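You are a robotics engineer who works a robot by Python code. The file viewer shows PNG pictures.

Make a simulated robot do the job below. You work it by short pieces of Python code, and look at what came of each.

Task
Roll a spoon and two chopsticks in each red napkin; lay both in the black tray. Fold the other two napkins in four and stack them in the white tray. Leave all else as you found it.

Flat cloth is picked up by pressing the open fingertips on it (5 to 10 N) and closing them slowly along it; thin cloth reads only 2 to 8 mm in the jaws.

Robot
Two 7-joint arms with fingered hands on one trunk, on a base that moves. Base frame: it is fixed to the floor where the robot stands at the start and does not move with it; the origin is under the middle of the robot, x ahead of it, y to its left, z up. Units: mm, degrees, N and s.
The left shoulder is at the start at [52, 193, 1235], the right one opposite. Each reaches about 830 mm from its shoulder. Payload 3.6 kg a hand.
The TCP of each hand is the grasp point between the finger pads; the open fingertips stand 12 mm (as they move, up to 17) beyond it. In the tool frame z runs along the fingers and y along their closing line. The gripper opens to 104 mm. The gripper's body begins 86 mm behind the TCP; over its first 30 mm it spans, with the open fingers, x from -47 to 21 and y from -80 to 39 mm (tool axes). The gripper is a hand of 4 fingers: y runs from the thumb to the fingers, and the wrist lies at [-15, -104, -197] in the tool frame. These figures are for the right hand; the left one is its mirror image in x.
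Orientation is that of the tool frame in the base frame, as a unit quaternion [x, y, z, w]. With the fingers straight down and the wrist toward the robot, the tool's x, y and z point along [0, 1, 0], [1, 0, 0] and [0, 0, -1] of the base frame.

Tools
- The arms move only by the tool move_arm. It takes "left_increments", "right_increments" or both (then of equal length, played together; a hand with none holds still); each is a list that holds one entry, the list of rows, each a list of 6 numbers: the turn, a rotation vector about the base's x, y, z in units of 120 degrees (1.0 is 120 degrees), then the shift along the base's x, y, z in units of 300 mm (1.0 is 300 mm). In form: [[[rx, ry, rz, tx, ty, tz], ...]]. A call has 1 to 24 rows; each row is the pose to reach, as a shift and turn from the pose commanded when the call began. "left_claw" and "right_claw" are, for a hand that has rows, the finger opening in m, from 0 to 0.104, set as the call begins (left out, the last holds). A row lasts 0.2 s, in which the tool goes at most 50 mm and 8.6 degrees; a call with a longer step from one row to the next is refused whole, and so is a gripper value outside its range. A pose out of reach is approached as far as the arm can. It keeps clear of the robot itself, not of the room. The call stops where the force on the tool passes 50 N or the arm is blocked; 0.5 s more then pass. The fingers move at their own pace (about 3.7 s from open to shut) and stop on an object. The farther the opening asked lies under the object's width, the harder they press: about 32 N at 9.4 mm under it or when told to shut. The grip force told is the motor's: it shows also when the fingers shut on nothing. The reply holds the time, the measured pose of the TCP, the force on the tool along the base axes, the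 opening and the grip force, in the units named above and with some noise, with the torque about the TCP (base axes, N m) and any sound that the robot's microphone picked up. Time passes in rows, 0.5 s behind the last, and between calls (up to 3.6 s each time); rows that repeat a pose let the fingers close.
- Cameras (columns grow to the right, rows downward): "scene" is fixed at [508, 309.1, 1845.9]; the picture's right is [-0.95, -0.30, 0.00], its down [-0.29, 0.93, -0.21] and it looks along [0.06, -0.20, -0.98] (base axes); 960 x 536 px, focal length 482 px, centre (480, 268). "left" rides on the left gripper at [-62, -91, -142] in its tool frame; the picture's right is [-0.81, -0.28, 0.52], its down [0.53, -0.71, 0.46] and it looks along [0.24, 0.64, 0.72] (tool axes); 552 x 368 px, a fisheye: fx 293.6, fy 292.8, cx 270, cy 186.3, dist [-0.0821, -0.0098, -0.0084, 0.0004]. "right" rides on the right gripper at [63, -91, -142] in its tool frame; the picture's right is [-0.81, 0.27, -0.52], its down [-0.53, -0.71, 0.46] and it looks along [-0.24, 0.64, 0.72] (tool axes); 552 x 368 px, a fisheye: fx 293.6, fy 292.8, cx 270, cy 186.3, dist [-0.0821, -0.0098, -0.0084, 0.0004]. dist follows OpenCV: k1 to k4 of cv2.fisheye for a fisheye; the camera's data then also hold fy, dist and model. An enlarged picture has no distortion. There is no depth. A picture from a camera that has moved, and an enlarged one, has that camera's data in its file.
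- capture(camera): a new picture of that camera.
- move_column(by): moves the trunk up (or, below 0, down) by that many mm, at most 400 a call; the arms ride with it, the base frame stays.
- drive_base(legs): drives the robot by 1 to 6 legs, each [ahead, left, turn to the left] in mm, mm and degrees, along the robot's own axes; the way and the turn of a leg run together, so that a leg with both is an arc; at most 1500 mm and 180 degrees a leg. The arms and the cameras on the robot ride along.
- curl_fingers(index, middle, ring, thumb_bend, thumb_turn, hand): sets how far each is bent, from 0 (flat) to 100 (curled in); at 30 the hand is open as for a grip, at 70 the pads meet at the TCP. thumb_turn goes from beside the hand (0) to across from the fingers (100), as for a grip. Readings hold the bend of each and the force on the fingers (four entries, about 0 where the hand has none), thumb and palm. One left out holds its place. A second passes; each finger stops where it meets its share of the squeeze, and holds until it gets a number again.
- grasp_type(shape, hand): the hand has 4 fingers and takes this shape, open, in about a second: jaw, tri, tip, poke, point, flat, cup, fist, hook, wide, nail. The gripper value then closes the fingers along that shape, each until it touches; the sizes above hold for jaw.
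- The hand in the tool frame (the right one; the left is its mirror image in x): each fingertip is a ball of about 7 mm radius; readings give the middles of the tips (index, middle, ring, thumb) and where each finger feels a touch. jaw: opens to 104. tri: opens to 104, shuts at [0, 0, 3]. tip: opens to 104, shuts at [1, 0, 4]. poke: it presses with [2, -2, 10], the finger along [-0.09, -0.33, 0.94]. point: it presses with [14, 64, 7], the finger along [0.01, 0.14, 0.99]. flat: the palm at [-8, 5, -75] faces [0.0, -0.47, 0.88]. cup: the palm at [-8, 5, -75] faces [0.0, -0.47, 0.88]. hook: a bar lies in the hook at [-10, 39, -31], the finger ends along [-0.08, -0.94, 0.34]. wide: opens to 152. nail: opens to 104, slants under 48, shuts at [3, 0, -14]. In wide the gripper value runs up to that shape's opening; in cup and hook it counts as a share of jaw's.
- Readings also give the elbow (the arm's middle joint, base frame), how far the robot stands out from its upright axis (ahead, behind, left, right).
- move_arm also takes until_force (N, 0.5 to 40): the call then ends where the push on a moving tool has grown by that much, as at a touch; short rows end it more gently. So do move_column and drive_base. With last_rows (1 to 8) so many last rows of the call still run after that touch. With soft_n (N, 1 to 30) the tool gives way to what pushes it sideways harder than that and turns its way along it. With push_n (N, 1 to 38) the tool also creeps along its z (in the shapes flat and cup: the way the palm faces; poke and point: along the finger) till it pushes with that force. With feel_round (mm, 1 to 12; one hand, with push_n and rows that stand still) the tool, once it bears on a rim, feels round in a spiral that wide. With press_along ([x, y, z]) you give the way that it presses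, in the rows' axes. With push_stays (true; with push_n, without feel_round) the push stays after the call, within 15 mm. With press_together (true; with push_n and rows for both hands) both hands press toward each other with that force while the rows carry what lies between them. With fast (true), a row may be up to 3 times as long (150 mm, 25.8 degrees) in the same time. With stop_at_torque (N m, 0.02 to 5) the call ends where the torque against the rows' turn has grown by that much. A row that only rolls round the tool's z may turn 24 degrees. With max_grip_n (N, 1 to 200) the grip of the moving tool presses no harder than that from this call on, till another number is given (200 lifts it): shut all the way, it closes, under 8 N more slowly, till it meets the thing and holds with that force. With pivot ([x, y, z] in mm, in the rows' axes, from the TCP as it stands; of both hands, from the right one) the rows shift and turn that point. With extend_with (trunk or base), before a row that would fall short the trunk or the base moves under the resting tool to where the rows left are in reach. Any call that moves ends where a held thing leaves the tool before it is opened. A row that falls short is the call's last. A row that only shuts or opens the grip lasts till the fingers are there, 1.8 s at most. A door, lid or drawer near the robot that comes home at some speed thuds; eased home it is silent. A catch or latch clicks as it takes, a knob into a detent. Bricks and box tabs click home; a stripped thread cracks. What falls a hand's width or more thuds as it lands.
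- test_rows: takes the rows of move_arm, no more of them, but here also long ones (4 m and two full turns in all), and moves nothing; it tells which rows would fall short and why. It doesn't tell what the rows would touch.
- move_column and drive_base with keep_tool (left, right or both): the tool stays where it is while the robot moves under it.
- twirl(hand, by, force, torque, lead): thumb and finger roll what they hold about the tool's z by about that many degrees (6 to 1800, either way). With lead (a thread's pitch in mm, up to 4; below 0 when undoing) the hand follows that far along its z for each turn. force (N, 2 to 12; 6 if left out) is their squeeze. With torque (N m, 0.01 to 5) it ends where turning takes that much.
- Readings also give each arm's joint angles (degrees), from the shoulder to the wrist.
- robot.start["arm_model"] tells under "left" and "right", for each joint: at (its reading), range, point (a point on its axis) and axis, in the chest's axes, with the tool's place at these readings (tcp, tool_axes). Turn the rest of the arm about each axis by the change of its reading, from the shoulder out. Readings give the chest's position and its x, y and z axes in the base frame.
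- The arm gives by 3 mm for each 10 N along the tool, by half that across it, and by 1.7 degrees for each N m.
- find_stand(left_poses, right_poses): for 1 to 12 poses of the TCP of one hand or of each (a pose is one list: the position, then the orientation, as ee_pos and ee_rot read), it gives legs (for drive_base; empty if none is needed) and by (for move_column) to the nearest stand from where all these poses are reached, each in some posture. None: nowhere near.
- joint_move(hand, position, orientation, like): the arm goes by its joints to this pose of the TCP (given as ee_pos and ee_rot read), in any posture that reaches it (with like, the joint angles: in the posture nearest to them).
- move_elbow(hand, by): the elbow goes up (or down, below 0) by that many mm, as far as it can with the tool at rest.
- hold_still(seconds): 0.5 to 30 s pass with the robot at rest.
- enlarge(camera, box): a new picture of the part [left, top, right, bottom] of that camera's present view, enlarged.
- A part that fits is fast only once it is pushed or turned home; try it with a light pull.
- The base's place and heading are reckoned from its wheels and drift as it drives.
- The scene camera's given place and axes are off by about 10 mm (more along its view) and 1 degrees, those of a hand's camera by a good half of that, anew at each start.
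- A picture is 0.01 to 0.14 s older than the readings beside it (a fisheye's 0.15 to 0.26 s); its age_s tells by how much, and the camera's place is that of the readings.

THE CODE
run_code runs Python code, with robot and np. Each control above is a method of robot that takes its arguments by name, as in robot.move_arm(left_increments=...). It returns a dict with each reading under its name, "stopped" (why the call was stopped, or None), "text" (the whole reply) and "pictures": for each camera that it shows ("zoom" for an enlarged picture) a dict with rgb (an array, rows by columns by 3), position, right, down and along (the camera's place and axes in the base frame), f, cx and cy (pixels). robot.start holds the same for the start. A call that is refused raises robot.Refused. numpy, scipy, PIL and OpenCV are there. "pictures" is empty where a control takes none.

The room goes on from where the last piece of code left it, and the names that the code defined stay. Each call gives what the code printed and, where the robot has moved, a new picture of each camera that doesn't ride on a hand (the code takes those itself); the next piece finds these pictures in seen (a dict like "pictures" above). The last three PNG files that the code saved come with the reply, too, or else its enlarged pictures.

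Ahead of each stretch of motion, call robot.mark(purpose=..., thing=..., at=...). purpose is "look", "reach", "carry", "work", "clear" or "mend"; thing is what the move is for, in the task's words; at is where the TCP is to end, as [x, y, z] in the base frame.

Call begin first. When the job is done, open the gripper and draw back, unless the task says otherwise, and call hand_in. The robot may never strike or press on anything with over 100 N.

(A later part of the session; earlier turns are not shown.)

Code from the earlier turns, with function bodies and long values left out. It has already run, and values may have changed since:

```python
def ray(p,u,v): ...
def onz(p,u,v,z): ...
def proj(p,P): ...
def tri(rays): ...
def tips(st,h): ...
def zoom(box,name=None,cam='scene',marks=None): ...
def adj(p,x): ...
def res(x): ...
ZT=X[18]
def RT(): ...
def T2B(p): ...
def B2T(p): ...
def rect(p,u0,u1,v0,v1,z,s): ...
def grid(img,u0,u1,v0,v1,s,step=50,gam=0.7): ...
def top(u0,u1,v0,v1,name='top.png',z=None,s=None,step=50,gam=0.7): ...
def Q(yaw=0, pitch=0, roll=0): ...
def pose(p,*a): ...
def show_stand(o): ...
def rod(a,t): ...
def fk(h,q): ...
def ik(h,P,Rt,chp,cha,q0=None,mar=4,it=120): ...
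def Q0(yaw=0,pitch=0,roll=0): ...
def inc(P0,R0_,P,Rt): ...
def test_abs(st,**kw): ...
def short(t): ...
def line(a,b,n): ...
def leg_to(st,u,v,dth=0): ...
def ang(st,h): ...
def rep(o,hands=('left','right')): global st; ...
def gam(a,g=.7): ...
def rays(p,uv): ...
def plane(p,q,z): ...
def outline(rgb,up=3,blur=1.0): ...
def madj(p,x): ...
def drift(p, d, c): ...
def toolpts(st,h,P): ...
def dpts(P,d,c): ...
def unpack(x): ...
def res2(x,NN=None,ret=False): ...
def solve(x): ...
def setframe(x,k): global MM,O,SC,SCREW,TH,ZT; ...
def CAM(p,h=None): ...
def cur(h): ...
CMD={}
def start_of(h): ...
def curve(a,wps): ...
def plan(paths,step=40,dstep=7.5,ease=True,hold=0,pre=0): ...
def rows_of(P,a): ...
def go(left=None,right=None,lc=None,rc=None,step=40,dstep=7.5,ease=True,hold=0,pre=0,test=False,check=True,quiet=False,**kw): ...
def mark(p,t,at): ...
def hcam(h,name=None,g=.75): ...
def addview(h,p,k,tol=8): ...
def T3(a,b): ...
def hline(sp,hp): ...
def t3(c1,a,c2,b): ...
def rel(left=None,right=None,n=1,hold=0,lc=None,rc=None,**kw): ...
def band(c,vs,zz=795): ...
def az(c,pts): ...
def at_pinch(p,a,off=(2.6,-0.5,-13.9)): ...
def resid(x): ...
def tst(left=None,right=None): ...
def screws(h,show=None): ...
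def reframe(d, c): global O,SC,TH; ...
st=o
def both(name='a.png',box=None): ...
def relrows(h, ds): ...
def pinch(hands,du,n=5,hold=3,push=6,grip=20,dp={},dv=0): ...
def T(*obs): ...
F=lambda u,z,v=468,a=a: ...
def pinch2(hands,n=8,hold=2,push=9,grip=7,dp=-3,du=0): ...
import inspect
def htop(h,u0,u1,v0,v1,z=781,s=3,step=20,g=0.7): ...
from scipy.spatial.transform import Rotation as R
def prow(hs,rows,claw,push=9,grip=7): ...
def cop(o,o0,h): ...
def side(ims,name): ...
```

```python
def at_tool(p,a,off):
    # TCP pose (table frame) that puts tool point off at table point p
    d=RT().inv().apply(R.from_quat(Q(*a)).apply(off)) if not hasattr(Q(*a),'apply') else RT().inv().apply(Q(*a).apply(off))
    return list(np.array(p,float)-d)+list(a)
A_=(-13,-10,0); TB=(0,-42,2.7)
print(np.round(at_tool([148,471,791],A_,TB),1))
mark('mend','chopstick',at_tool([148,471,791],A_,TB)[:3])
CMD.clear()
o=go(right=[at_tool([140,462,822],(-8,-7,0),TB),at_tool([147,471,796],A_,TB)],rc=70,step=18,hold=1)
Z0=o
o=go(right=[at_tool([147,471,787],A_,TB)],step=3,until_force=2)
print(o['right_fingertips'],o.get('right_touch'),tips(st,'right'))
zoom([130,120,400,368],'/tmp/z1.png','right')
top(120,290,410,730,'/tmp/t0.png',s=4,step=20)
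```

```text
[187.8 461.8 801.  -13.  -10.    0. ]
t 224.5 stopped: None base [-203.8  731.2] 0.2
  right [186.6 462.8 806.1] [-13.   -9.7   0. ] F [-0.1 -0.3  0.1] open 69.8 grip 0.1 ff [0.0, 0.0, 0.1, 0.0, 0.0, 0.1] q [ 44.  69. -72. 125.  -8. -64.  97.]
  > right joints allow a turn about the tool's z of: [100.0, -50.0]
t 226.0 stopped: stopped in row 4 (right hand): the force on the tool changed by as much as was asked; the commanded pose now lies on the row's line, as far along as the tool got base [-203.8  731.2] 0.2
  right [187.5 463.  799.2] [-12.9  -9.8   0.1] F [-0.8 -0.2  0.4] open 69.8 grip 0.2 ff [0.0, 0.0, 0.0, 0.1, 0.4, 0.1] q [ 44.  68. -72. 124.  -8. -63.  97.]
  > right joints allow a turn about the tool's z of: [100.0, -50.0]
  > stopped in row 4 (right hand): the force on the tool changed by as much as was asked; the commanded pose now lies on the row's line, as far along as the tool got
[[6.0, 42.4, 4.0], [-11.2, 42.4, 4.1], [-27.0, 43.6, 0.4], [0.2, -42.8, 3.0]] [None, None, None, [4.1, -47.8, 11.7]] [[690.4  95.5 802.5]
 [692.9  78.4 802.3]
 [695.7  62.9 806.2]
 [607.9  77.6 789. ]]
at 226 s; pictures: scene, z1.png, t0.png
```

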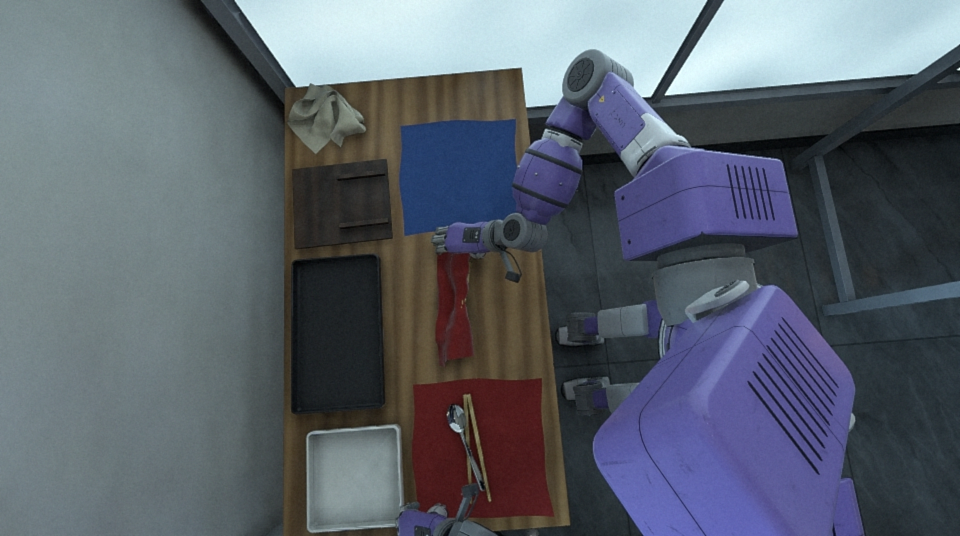

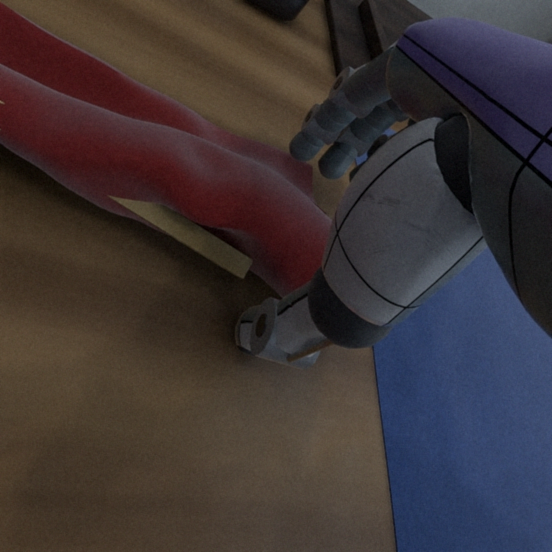

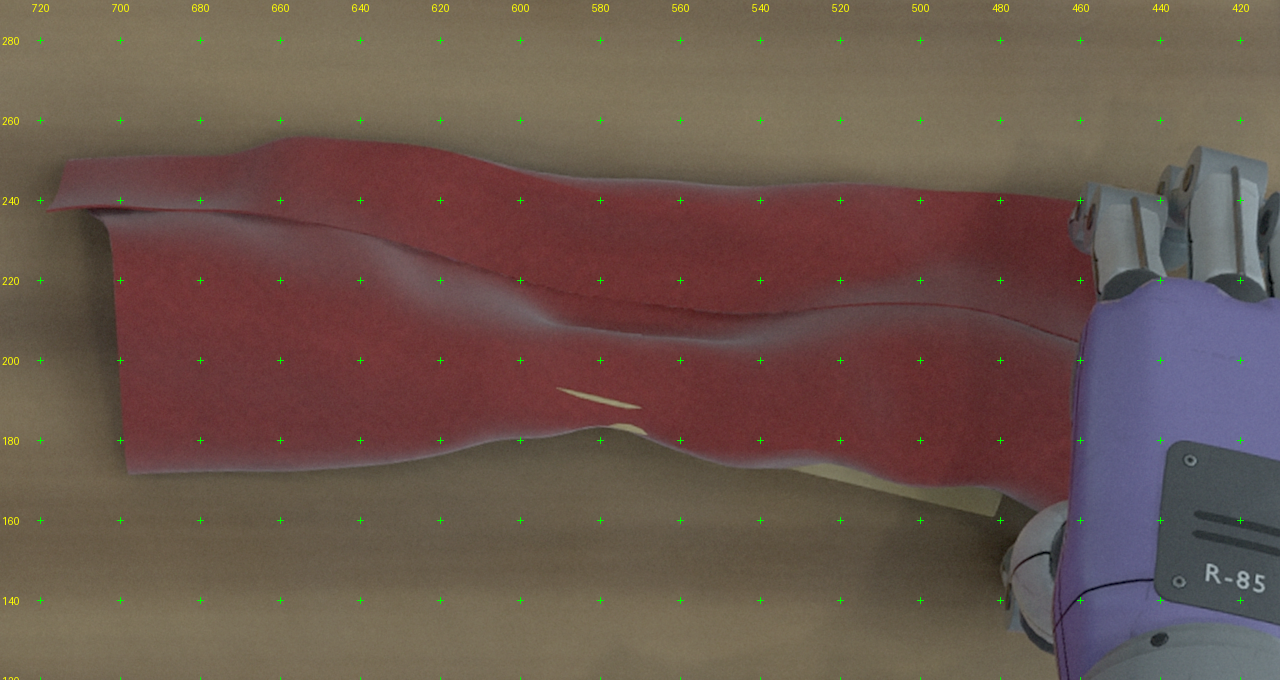

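```python
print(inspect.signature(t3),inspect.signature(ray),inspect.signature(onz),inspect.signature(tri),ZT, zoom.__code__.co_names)
Zr=zoom([215,215,305,295],'/tmp/z1.png','right')
Zs_=zoom([452,252,484,290],'/tmp/z2.png','scene')
print(type(Zr),Zr.keys() if isinstance(Zr,dict) else None)
```

```text
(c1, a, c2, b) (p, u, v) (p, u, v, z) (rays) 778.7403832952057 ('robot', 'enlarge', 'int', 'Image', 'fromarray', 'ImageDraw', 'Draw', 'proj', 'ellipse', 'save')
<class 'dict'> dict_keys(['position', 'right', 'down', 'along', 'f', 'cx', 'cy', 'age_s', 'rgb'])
at 226 s; pictures: z1.png, z2.png
```

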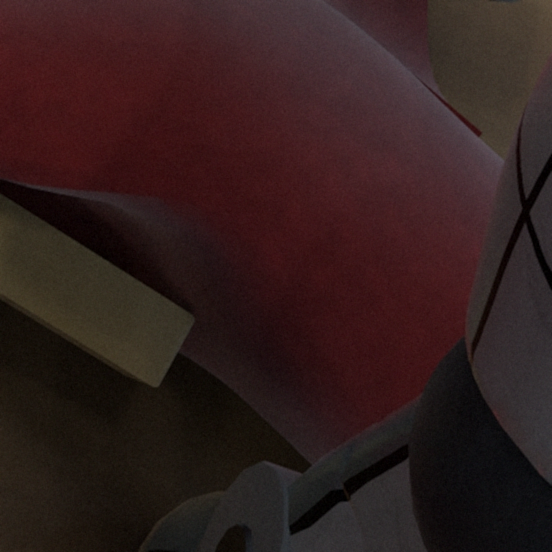

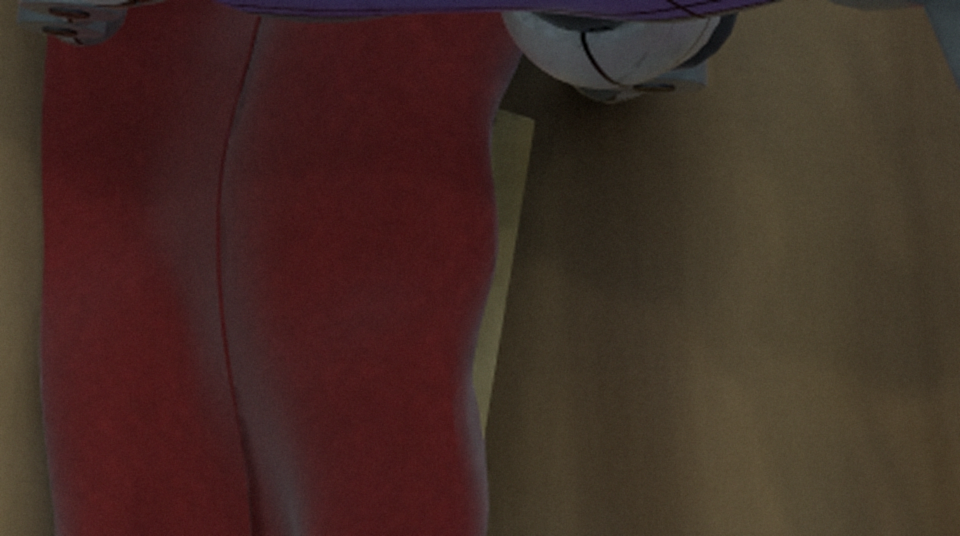

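```python
cr=CAM(Zr,'right'); cs=CAM(Zs_)
print(t3(cr,(158,387),cs,(534,120)))
for z in [782,786,790,794]:
    print(z,B2T(onz(cr,158,387,z)).round(1),B2T(onz(cr,194,318,z)).round(1),B2T(onz(cr,0,293,z)).round(1),B2T(onz(cs,534,120,z)).round(1),B2T(onz(cs,483,425,z)).round(1))
print(B2T(tips(st,'right')[3]))
```

```text
(array([159.9, 484.5, 795.6]), [1.2, 1.2])
782 [166.8 476.4 782. ] [175.3 472.8 782. ] [171.7 494.2 782. ] [160.9 482.5 782. ] [172.9 532.2 782. ]
786 [164.6 478.4 786. ] [172.9 474.9 786. ] [169.4 495.8 786. ] [160.7 483.4 786. ] [172.7 532.9 786. ]
790 [162.5 480.5 790. ] [170.5 477.1 790. ] [167.1 497.4 790. ] [160.6 484.3 790. ] [172.6 533.6 790. ]
794 [160.3 482.5 794. ] [168.1 479.3 794. ] [164.8 498.9 794. ] [160.5 485.2 794. ] [172.4 534.3 794. ]
[147.  472.5 789. ]
at 226 s; pictures: none, as the robot has not moved
```

```python
CMD.clear()
TB=(0.2,-42.8,3)
d_=np.array([0.232,0.973,0])
p0=np.array([160.5,473,792.])
mark('mend','chopstick',at_tool(p0+22*d_,A_,TB)[:3])
o=go(right=[at_tool([157,470,792],A_,TB),at_tool(p0,A_,TB),at_tool(p0+22*d_,A_,TB)],step=4)
print(o.get('right_touch'))
zoom([130,120,400,368],'/tmp/z1.png','right')
top(120,290,410,760,'/tmp/t0.png',s=4,step=20)
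```

```text
t 228.6 stopped: None base [-203.8  731.2] 0.2
  right [206.  484.6 802.3] [-12.9 -10.2   0.2] F [-0.6 -0.6  0.1] open 69.8 grip 0.0 ff [0.0, 0.1, 0.0, 0.0, 0.1, 0.0] q [ 46.  63. -71. 122.  -7. -66.  94.]
  > right joints allow a turn about the tool's z of: [70.0, -60.0]
None
at 229 s; pictures: scene, z1.png, t0.png
```

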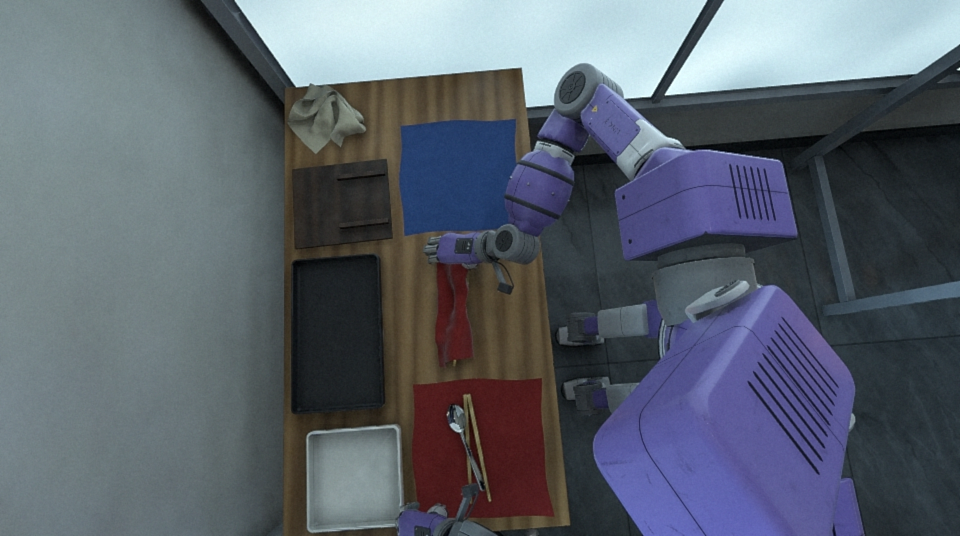

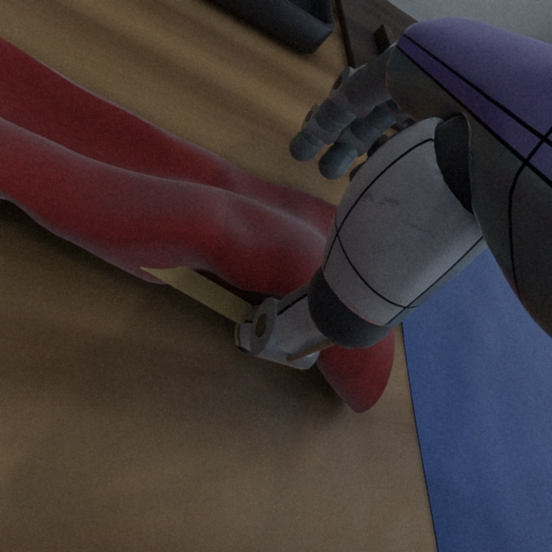

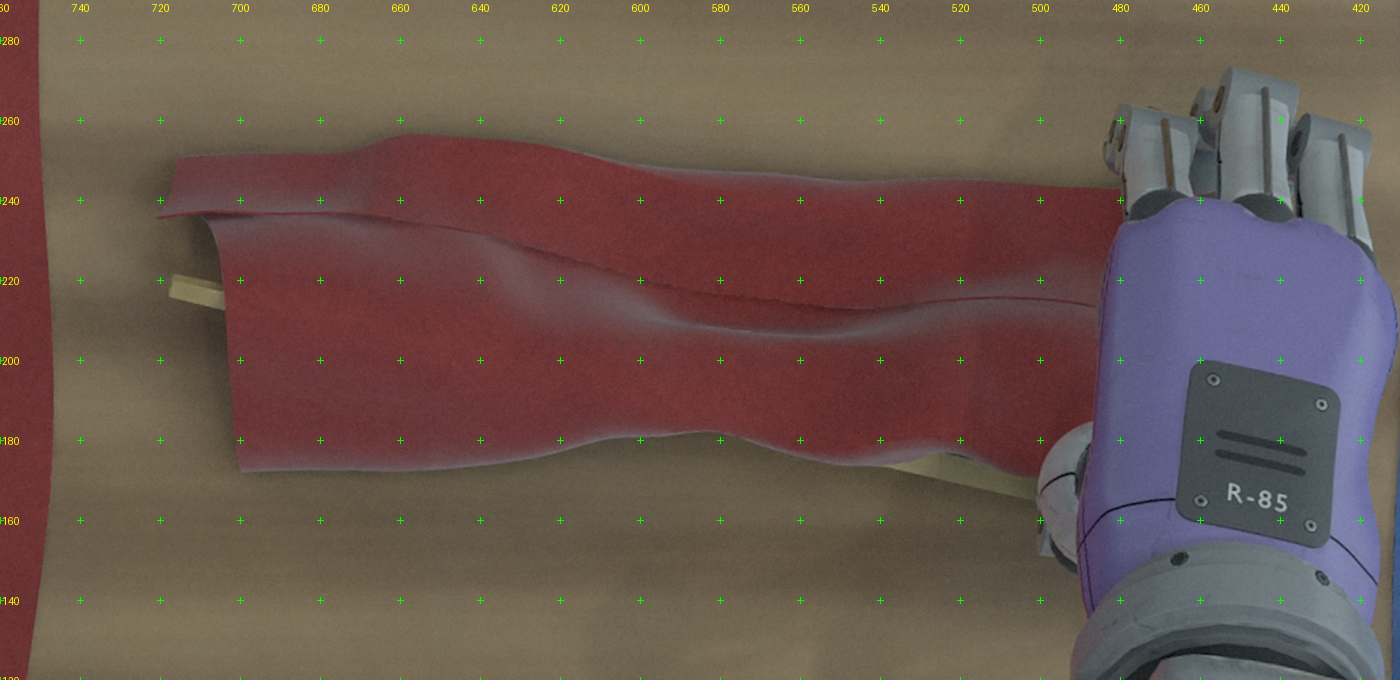

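```python
mark('mend','chopstick',at_tool(p0+64*d_,A_,TB)[:3])
o=go(right=[at_tool(p0+64*d_+[0,0,-1],A_,TB)],step=5)
print(o.get('right_touch'))
zoom([130,120,400,368],'/tmp/z1.png','right')
top(120,290,410,790,'/tmp/t0.png',s=4,step=20)
```

```text
t 231.3 stopped: None base [-203.8  731.2] 0.2
  right [215.3 525.2 801.7] [-12.8 -10.2   0.2] F [-0.7 -0.7  0.4] open 69.8 grip 0.0 ff [0.0, 0.0, 0.0, 0.1, 0.3, 0.0] q [ 47.  56. -71. 121.  -7. -72.  91.]
  > right joints allow a turn about the tool's z of: [120.0, -80.0]
None
at 232 s; pictures: scene, z1.png, t0.png
```

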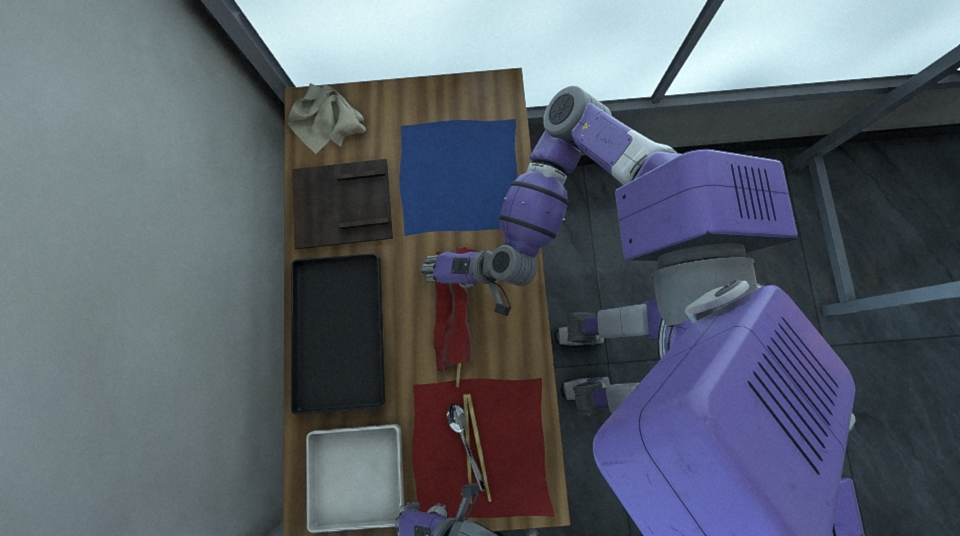

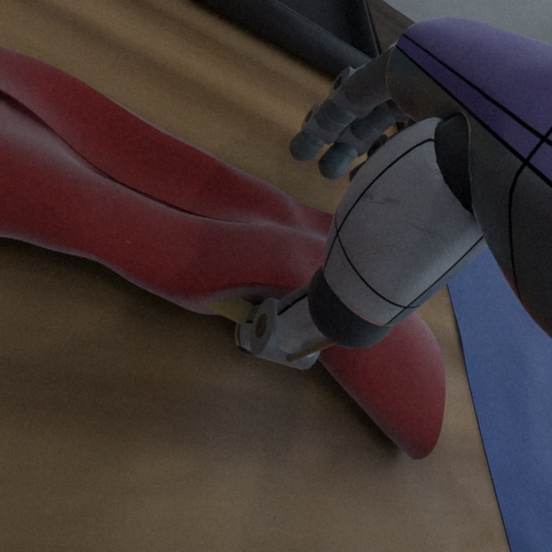

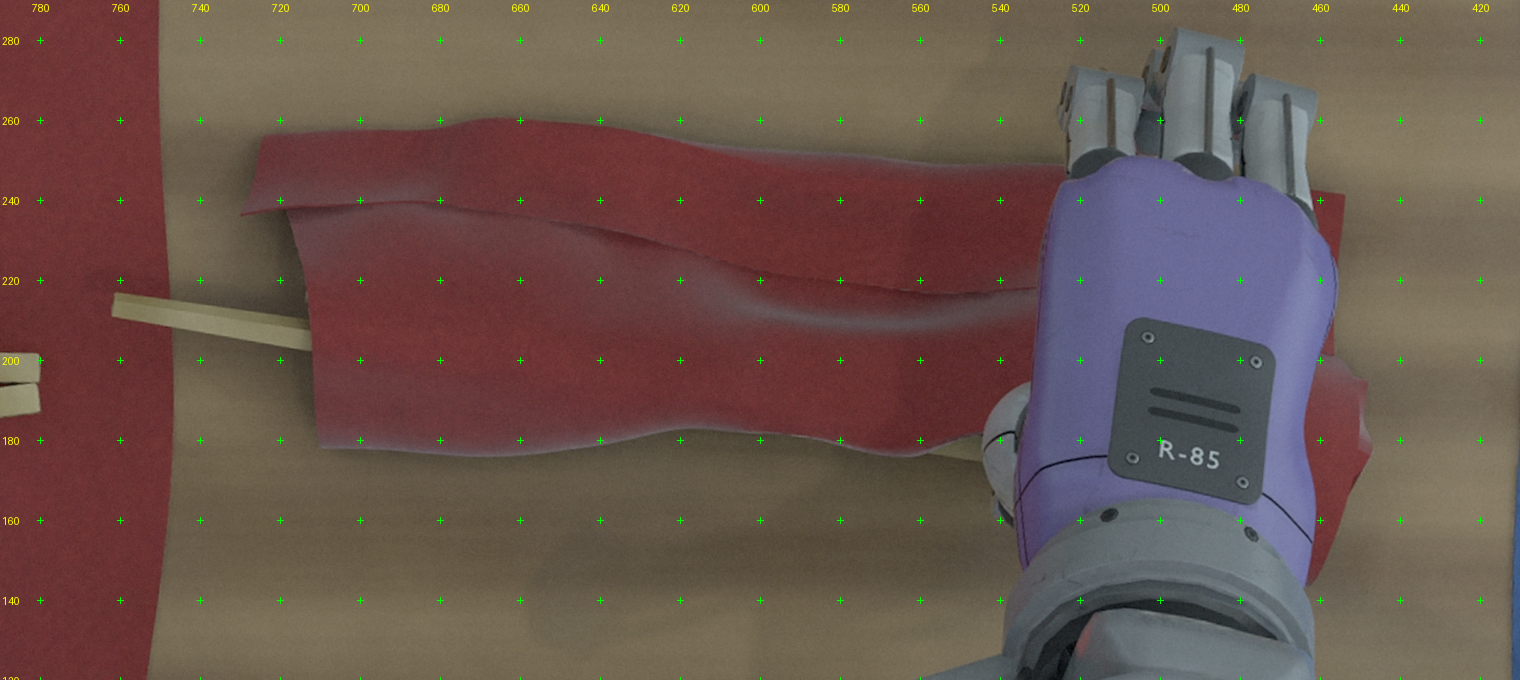

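```python
mark('mend','chopstick',[212,744,825])
o=go(left=[[250,850,850,-4,1,0],[215,760,838,-9,0,0],[211,745,825,-10,0,0]],right=[[200,522,806,-12,-9,0],[192,515,835,-6,-4,0],[192,510,845,-3,-2,0]],lc=20,step=30)
both('/tmp/b0.png')
Zl=zoom([200,190,360,330],'/tmp/z1.png','left')
top(120,290,410,790,'/tmp/t0.png',s=4,step=20)
```

```text
t 234.1 stopped: None base [-203.8  731.2] 0.2
  left [210.9 745.  825.1] [-10.1  -0.    0.2] F [ 0.3 -0.3 -0.2] open 19.1 grip 0.0 ff [0.1, 0.0, 0.1, 0.1, 0.0, 0.1] q [ 39.  20. -52. 116.   0. -83.  46.]
  right [191.6 509.4 844.6] [-3.1 -2.4 -0.1] F [-0.4  0.3 -0.2] open 69.1 grip 0.1 ff [0.0, 0.0, 0.1, 0.0, 0.0, 0.1] q [ 53.  67. -70. 130.  12. -66.  79.]
  > left joints allow a turn about the tool's z of: [230.0, -80.0]
  > right joints allow a turn about the tool's z of: [60.0, -50.0]
at 234 s; pictures: scene, b0.png, z1.png, t0.png
```

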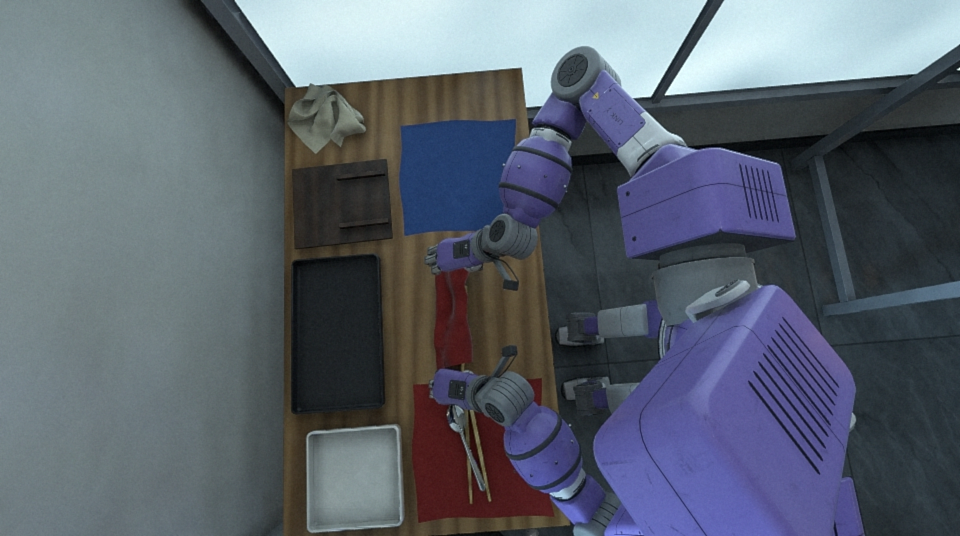

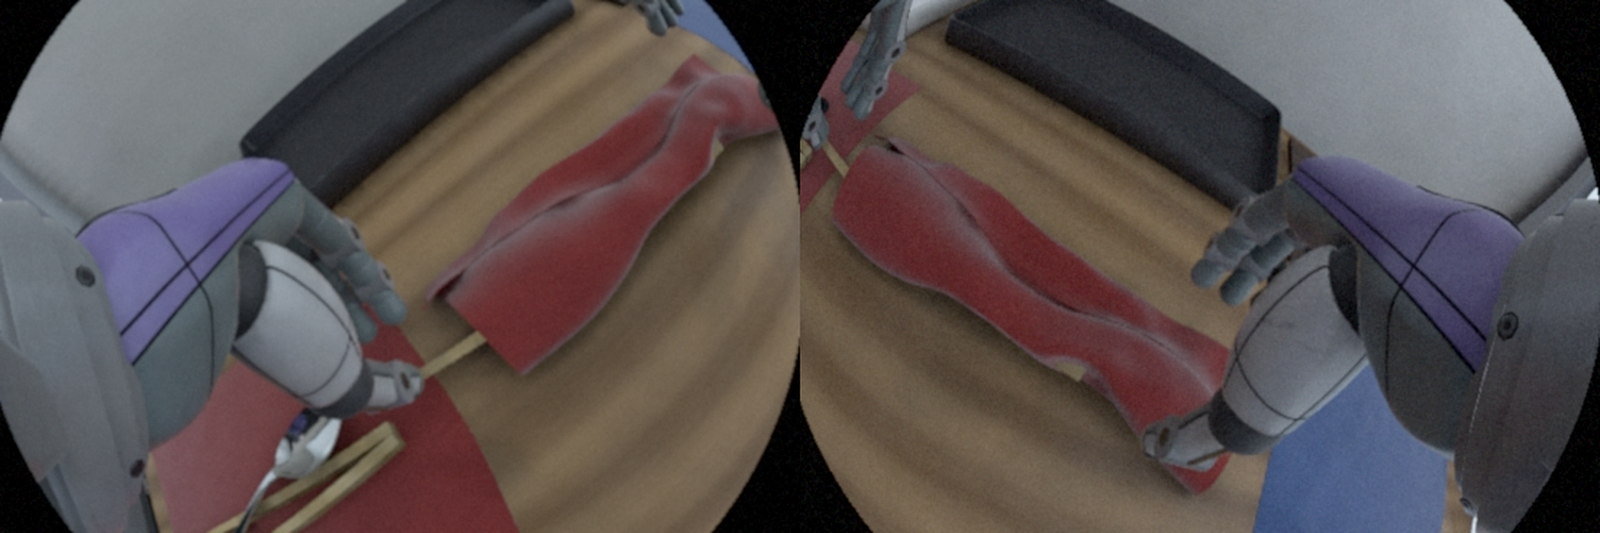

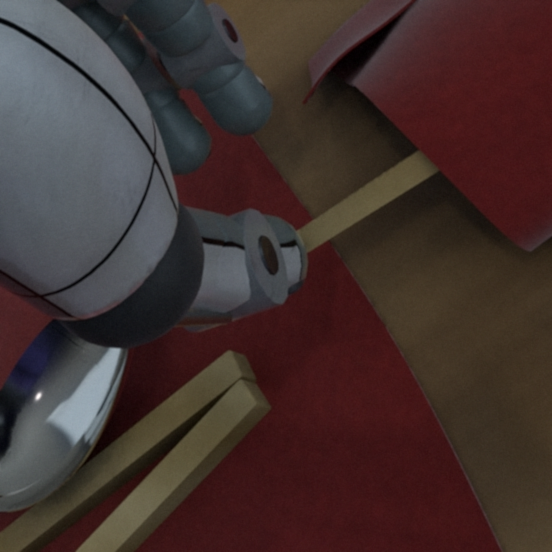

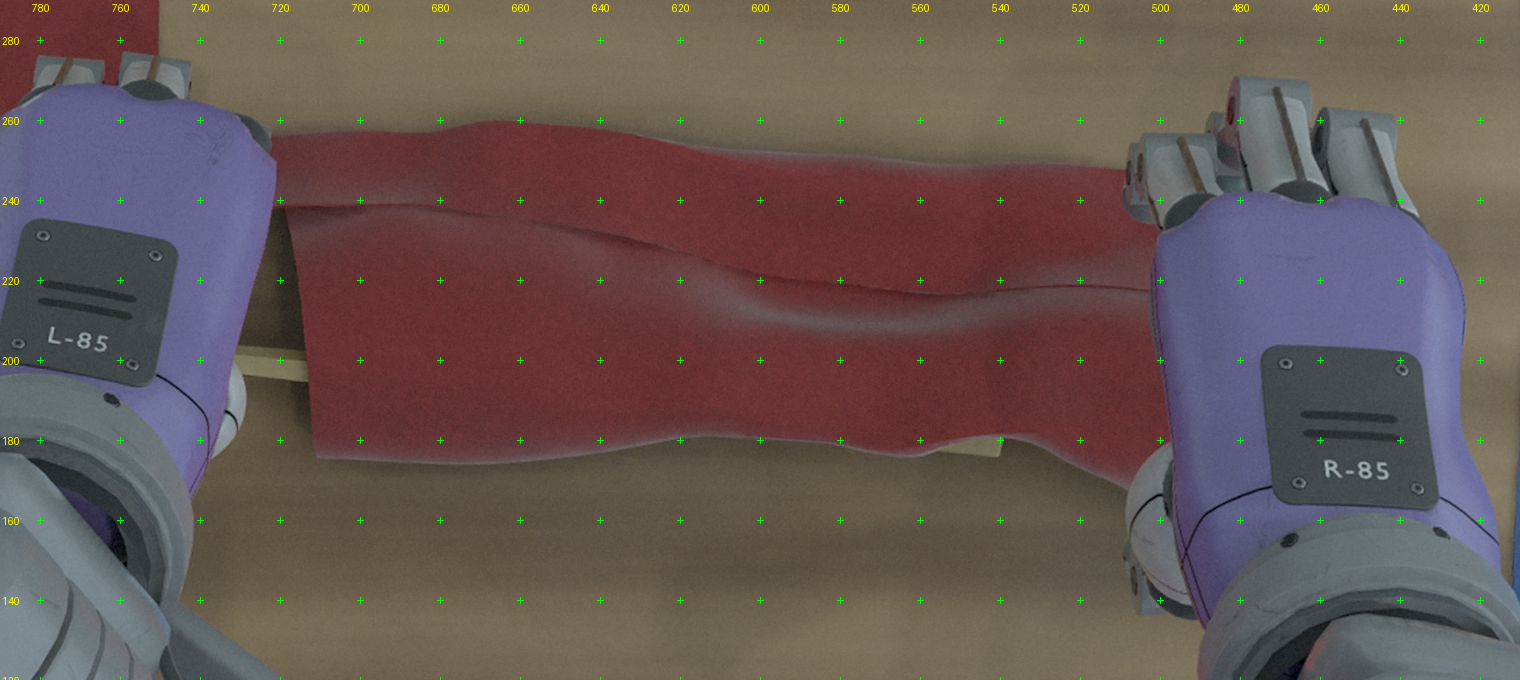

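```python
cl=CAM(Zl,'left')
for z in [781,784,787,790,793,796]:
    a1=B2T(onz(cl,315,234,z));a2=B2T(onz(cl,425,164,z))
    print(z,a1.round(1),'line u',round(198.5+0.11*(a1[1]-715),1),a2.round(1),round(198.5+0.11*(a2[1]-715),1))
print(B2T(tips(st,'left')))
```

```text
781 [212.  746.7 781. ] line u 202.0 [207.7 714.9 781. ] 198.5
784 [210.4 746.  784. ] line u 201.9 [206.1 714.7 784. ] 198.5
787 [208.7 745.3 787. ] line u 201.8 [204.6 714.4 787. ] 198.4
790 [207.  744.5 790. ] line u 201.7 [203.  714.2 790. ] 198.4
793 [205.4 743.8 793. ] line u 201.7 [201.4 714.  793. ] 198.4
796 [203.7 743.  796. ] line u 201.6 [199.8 713.7 796. ] 198.4
[[226.4 735.9 820.5]
 [229.4 753.4 821.8]
 [232.8 769.4 825.3]
 [192.5 748.4 822.8]]
at 234 s; pictures: none, as the robot has not moved
```

```python
mark('mend','chopstick',[200.8,746,798])
o=go(left=[[202,746,812,-6.3,0,0],[200.8,746,798,-6.3,0,0]],step=8)
both('/tmp/b1.png',box=[180,150,400,350])
o=go(left=[[200.8,746,798,-6.3,0,0]],lc=0,hold=4,max_grip_n=8)
print(o['left_fingertips'],o.get('left_touch'))
both('/tmp/b0.png')
```

```text
t 235.4 stopped: None base [-203.8  731.2] 0.2
  left [201.1 746.3 798.3] [-6.4 -0.   0.2] F [ 0.   0.1 -0.1] open 19.1 grip 0.0 ff [0.1, 0.1, 0.0, 0.1, 0.0, 0.0] q [ 35.  19. -52. 113.  -5. -81.  50.]
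  > left joints allow a turn about the tool's z of: [240.0, -80.0]
t 237.2 stopped: None base [-203.8  731.2] 0.2
  left [201.2 746.3 798.4] [-6.4  0.   0. ] F [ 0.3  0.1 -0.1] open 0.0 grip 7.5 ff [0.6, 0.0, 0.0, 0.0, 0.1, 0.0] q [ 35.  19. -52. 113.  -5. -81.  50.]
  > left joints allow a turn about the tool's z of: [240.0, -80.0]
[[-5.2, 3.5, 4.5], [11.1, 3.1, 3.1], [27.8, -0.6, 1.4], [0.9, -4.8, 2.9]] [[-7.8, 1.9, -9.4], None, None, None]
at 237 s; pictures: scene, b1.png, b0.png
```

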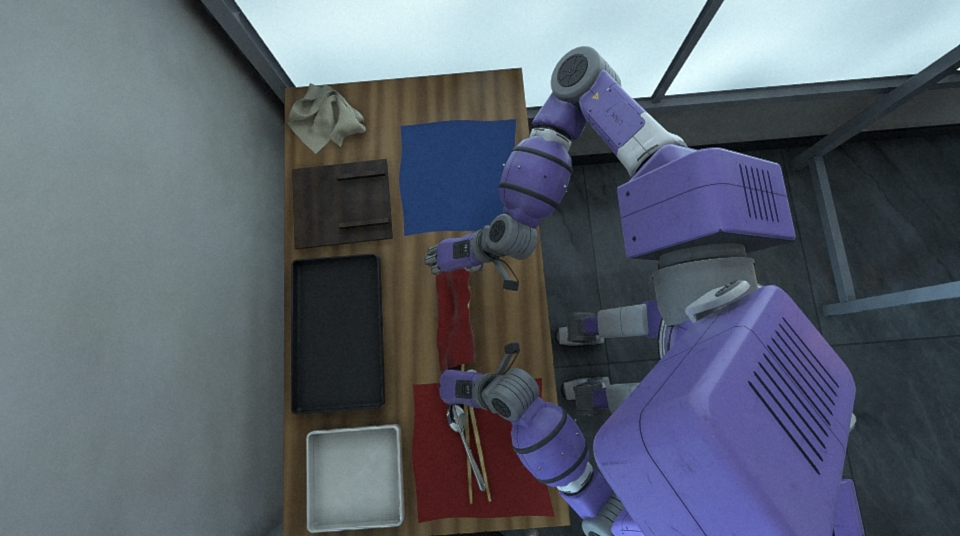

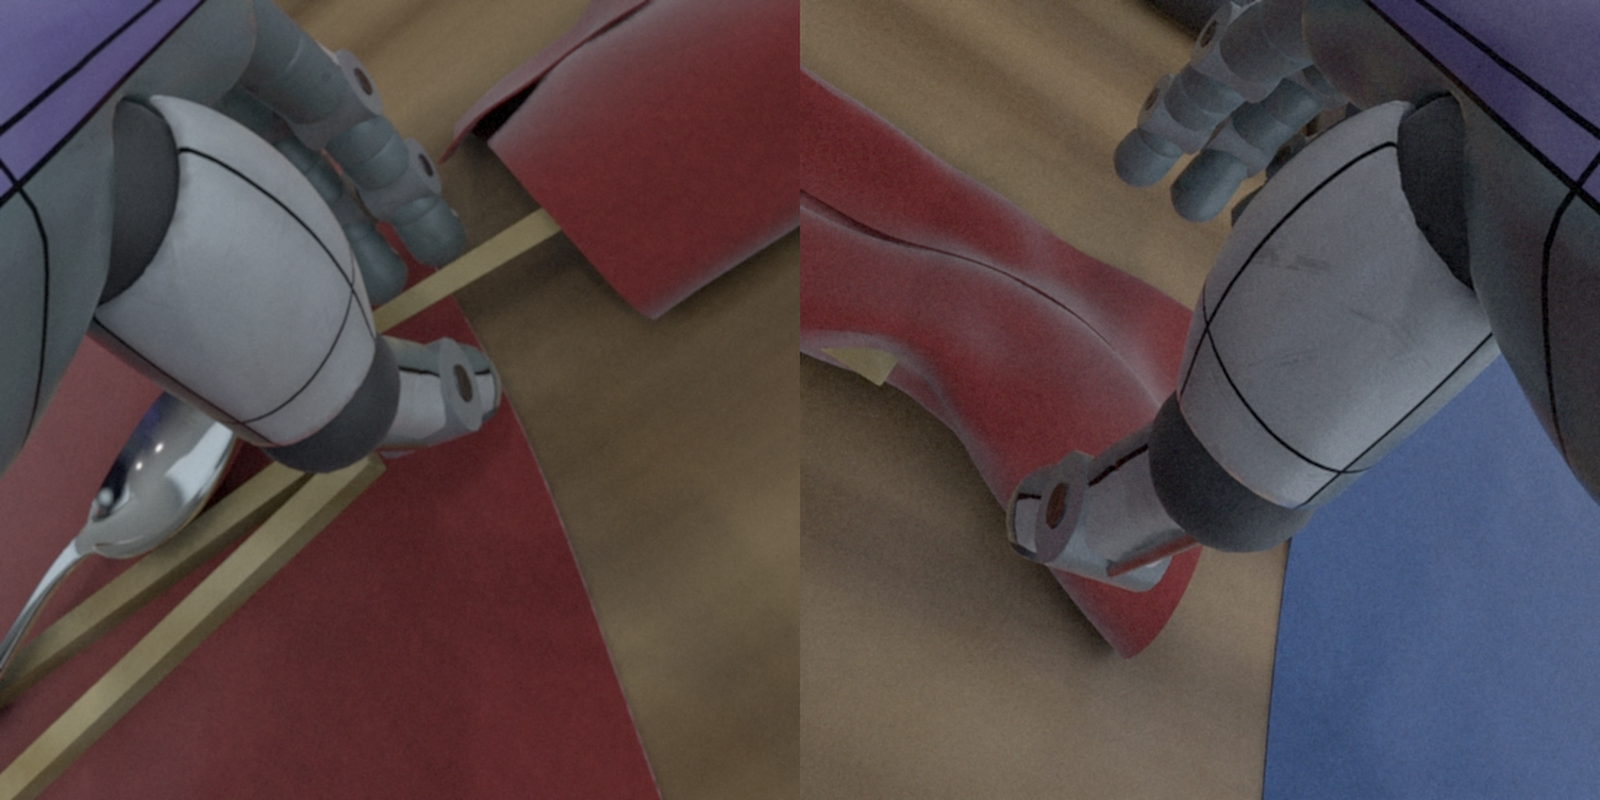

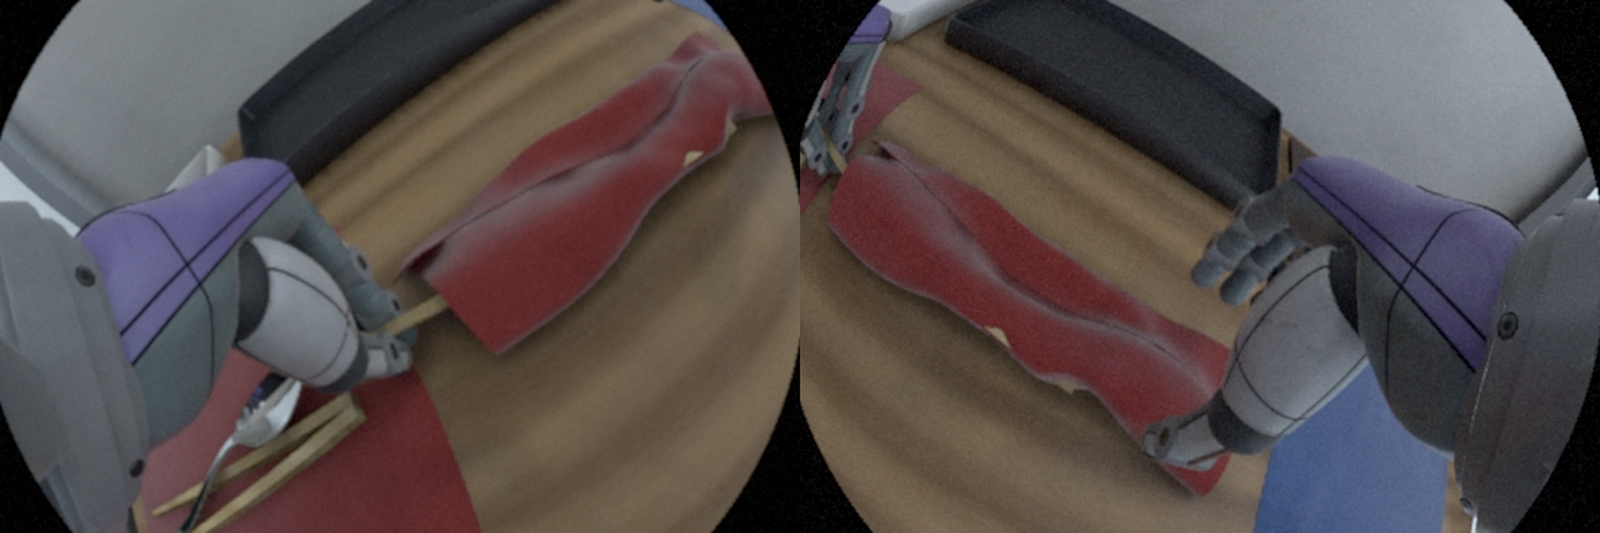

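```python
o=go(left=[[201.5,746,798.5,-6.3,0,0]],lc=15,hold=2,quiet=True)
Zl=zoom([220,180,340,290],'/tmp/z1.png','left')
Zr=zoom([0,60,60,140],'/tmp/z2.png','right')
top(150,270,500,760,'/tmp/t0.png',s=5,step=20,z=800)
print(o['left_fingertips'],o.get('left_touch'))
```

```text
[[-5.2, 15.0, 5.8], [11.1, 14.1, 4.2], [28.1, 15.2, 0.3], [0.2, -15.1, 3.2]] None
at 239 s; pictures: scene, z1.png, z2.png, t0.png
```

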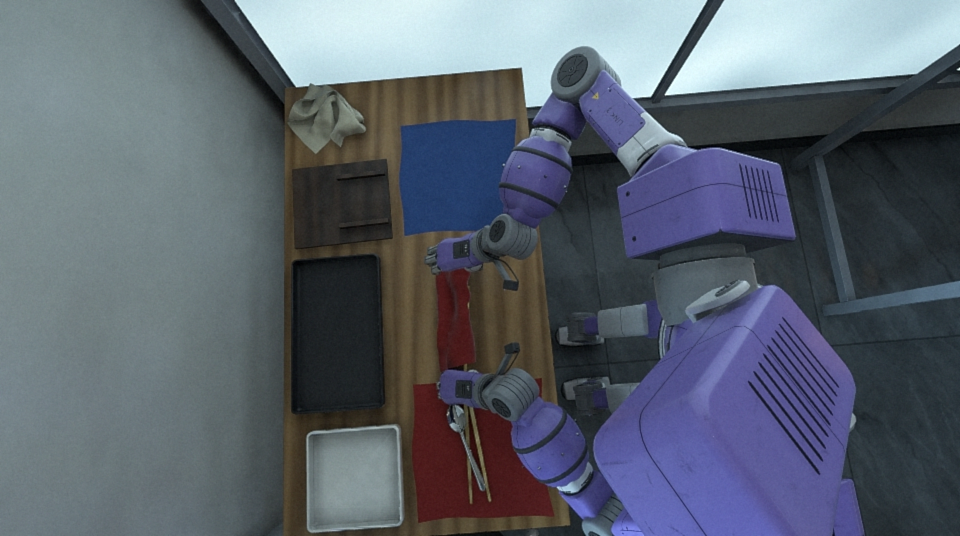

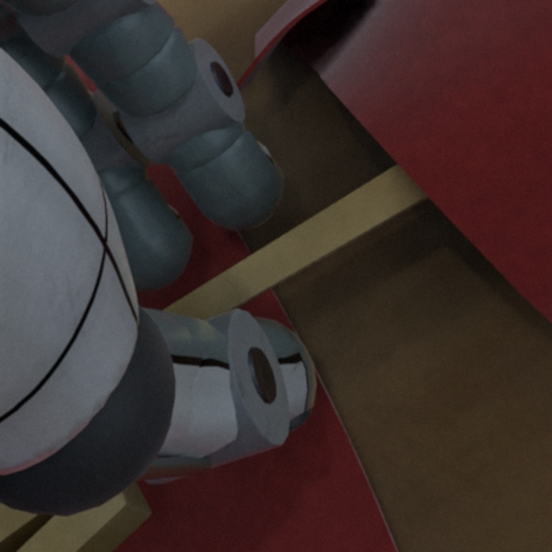

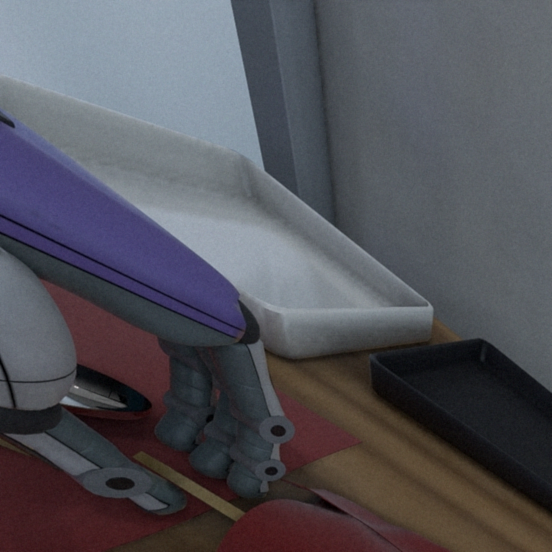

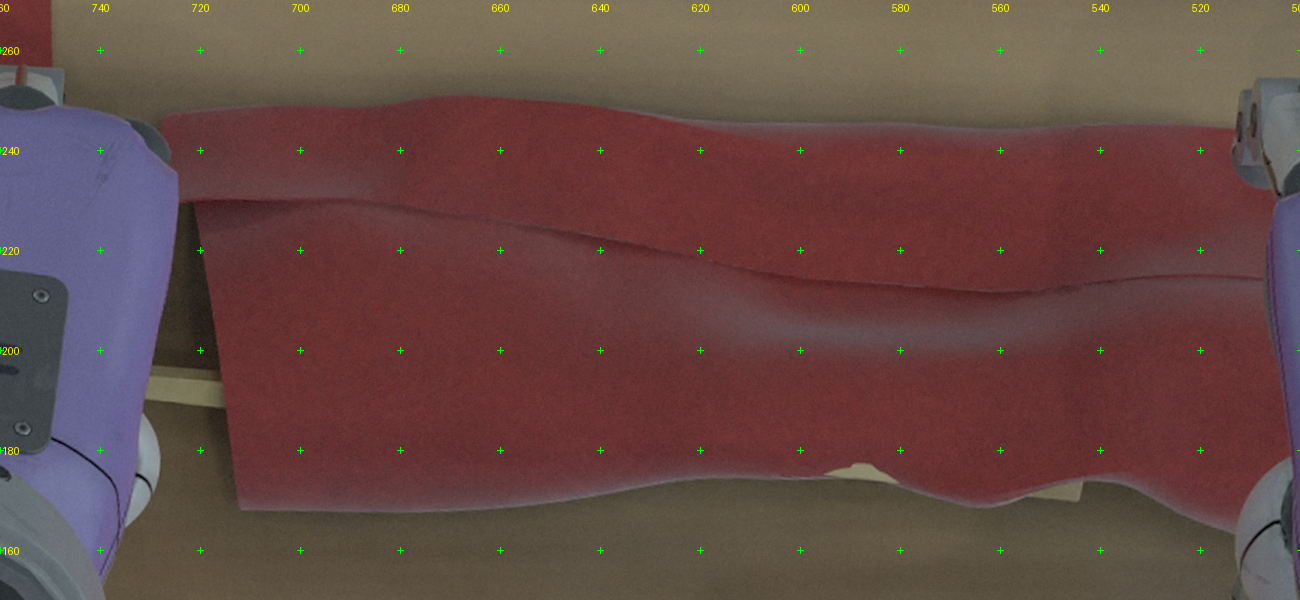

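```python
cl=CAM(Zl,'left');cr=CAM(Zr,'right')
for z in [796,799,802,805,808,811]:
    a1=B2T(onz(cl,240,283,z));a2=B2T(onz(cr,138,458,z));a3=B2T(onz(cr,190,487,z))
    print(z,a1.round(1),round(192+0.105*(a1[1]-716),1),'|',a2.round(1),round(192+0.105*(a2[1]-716),1),a3.round(1))
print(B2T(tips(st,'left')))
for t in tips(st,'left'): print(proj(cr,t[None]), proj(cl,t[None]))
```

```text
796 [198.6 743.9 796. ] 194.9 | [198.7 767.6 796. ] 197.4 [197.2 745.4 796. ]
799 [196.6 742.9 799. ] 194.8 | [197.1 764.5 799. ] 197.1 [195.6 742.7 799. ]
802 [194.6 741.9 802. ] 194.7 | [195.5 761.4 802. ] 196.8 [194. 740. 802.]
805 [192.6 740.9 805. ] 194.6 | [193.8 758.3 805. ] 196.4 [192.4 737.2 805. ]
808 [190.6 739.9 808. ] 194.5 | [192.2 755.2 808. ] 196.1 [190.8 734.5 808. ]
811 [188.7 738.9 811. ] 194.4 | [190.6 752.1 811. ] 195.8 [189.2 731.8 811. ]
[[215.4 739.5 792.6]
 [216.4 755.8 794.2]
 [219.4 772.5 798.2]
 [186.1 748.2 795.2]]
[[243.8 484.4]] [[231.9 188.8]]
[[209.4 463. ]] [[143.4 242.9]]
[[174.1 434.4]] [[ 41.9 282.9]]
[[156.6 494.6]] [[253.  372.5]]
at 239 s; pictures: none, as the robot has not moved
```

```python
o=go(left=[[196,746,804.5,-6,0,0]],hold=1,step=5,quiet=True)
o=go(left=[[196,746,804.5,-6,0,0]],lc=0,hold=4,max_grip_n=7)
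print(o['left_fingertips'],o.get('left_touch'))
both('/tmp/b0.png')
top(150,270,500,760,'/tmp/t0.png',s=5,step=20,z=800)
```

```text
t 241.8 stopped: None base [-203.8  731.2] 0.2
  left [196.3 745.9 804.6] [-5.9  0.   0. ] F [0.1 0.1 0.1] open 1.1 grip 6.6 ff [0.1, 0.0, 0.1, 0.0, 0.0, 0.0] q [ 35.  19. -52. 115.  -5. -83.  50.]
  > left joints allow a turn about the tool's z of: [240.0, -80.0]
[[-6.1, 3.9, 3.9], [11.2, 4.1, 2.2], [28.2, 4.1, -0.4], [-0.1, -4.6, 1.3]] None
at 242 s; pictures: scene, b0.png, t0.png
```

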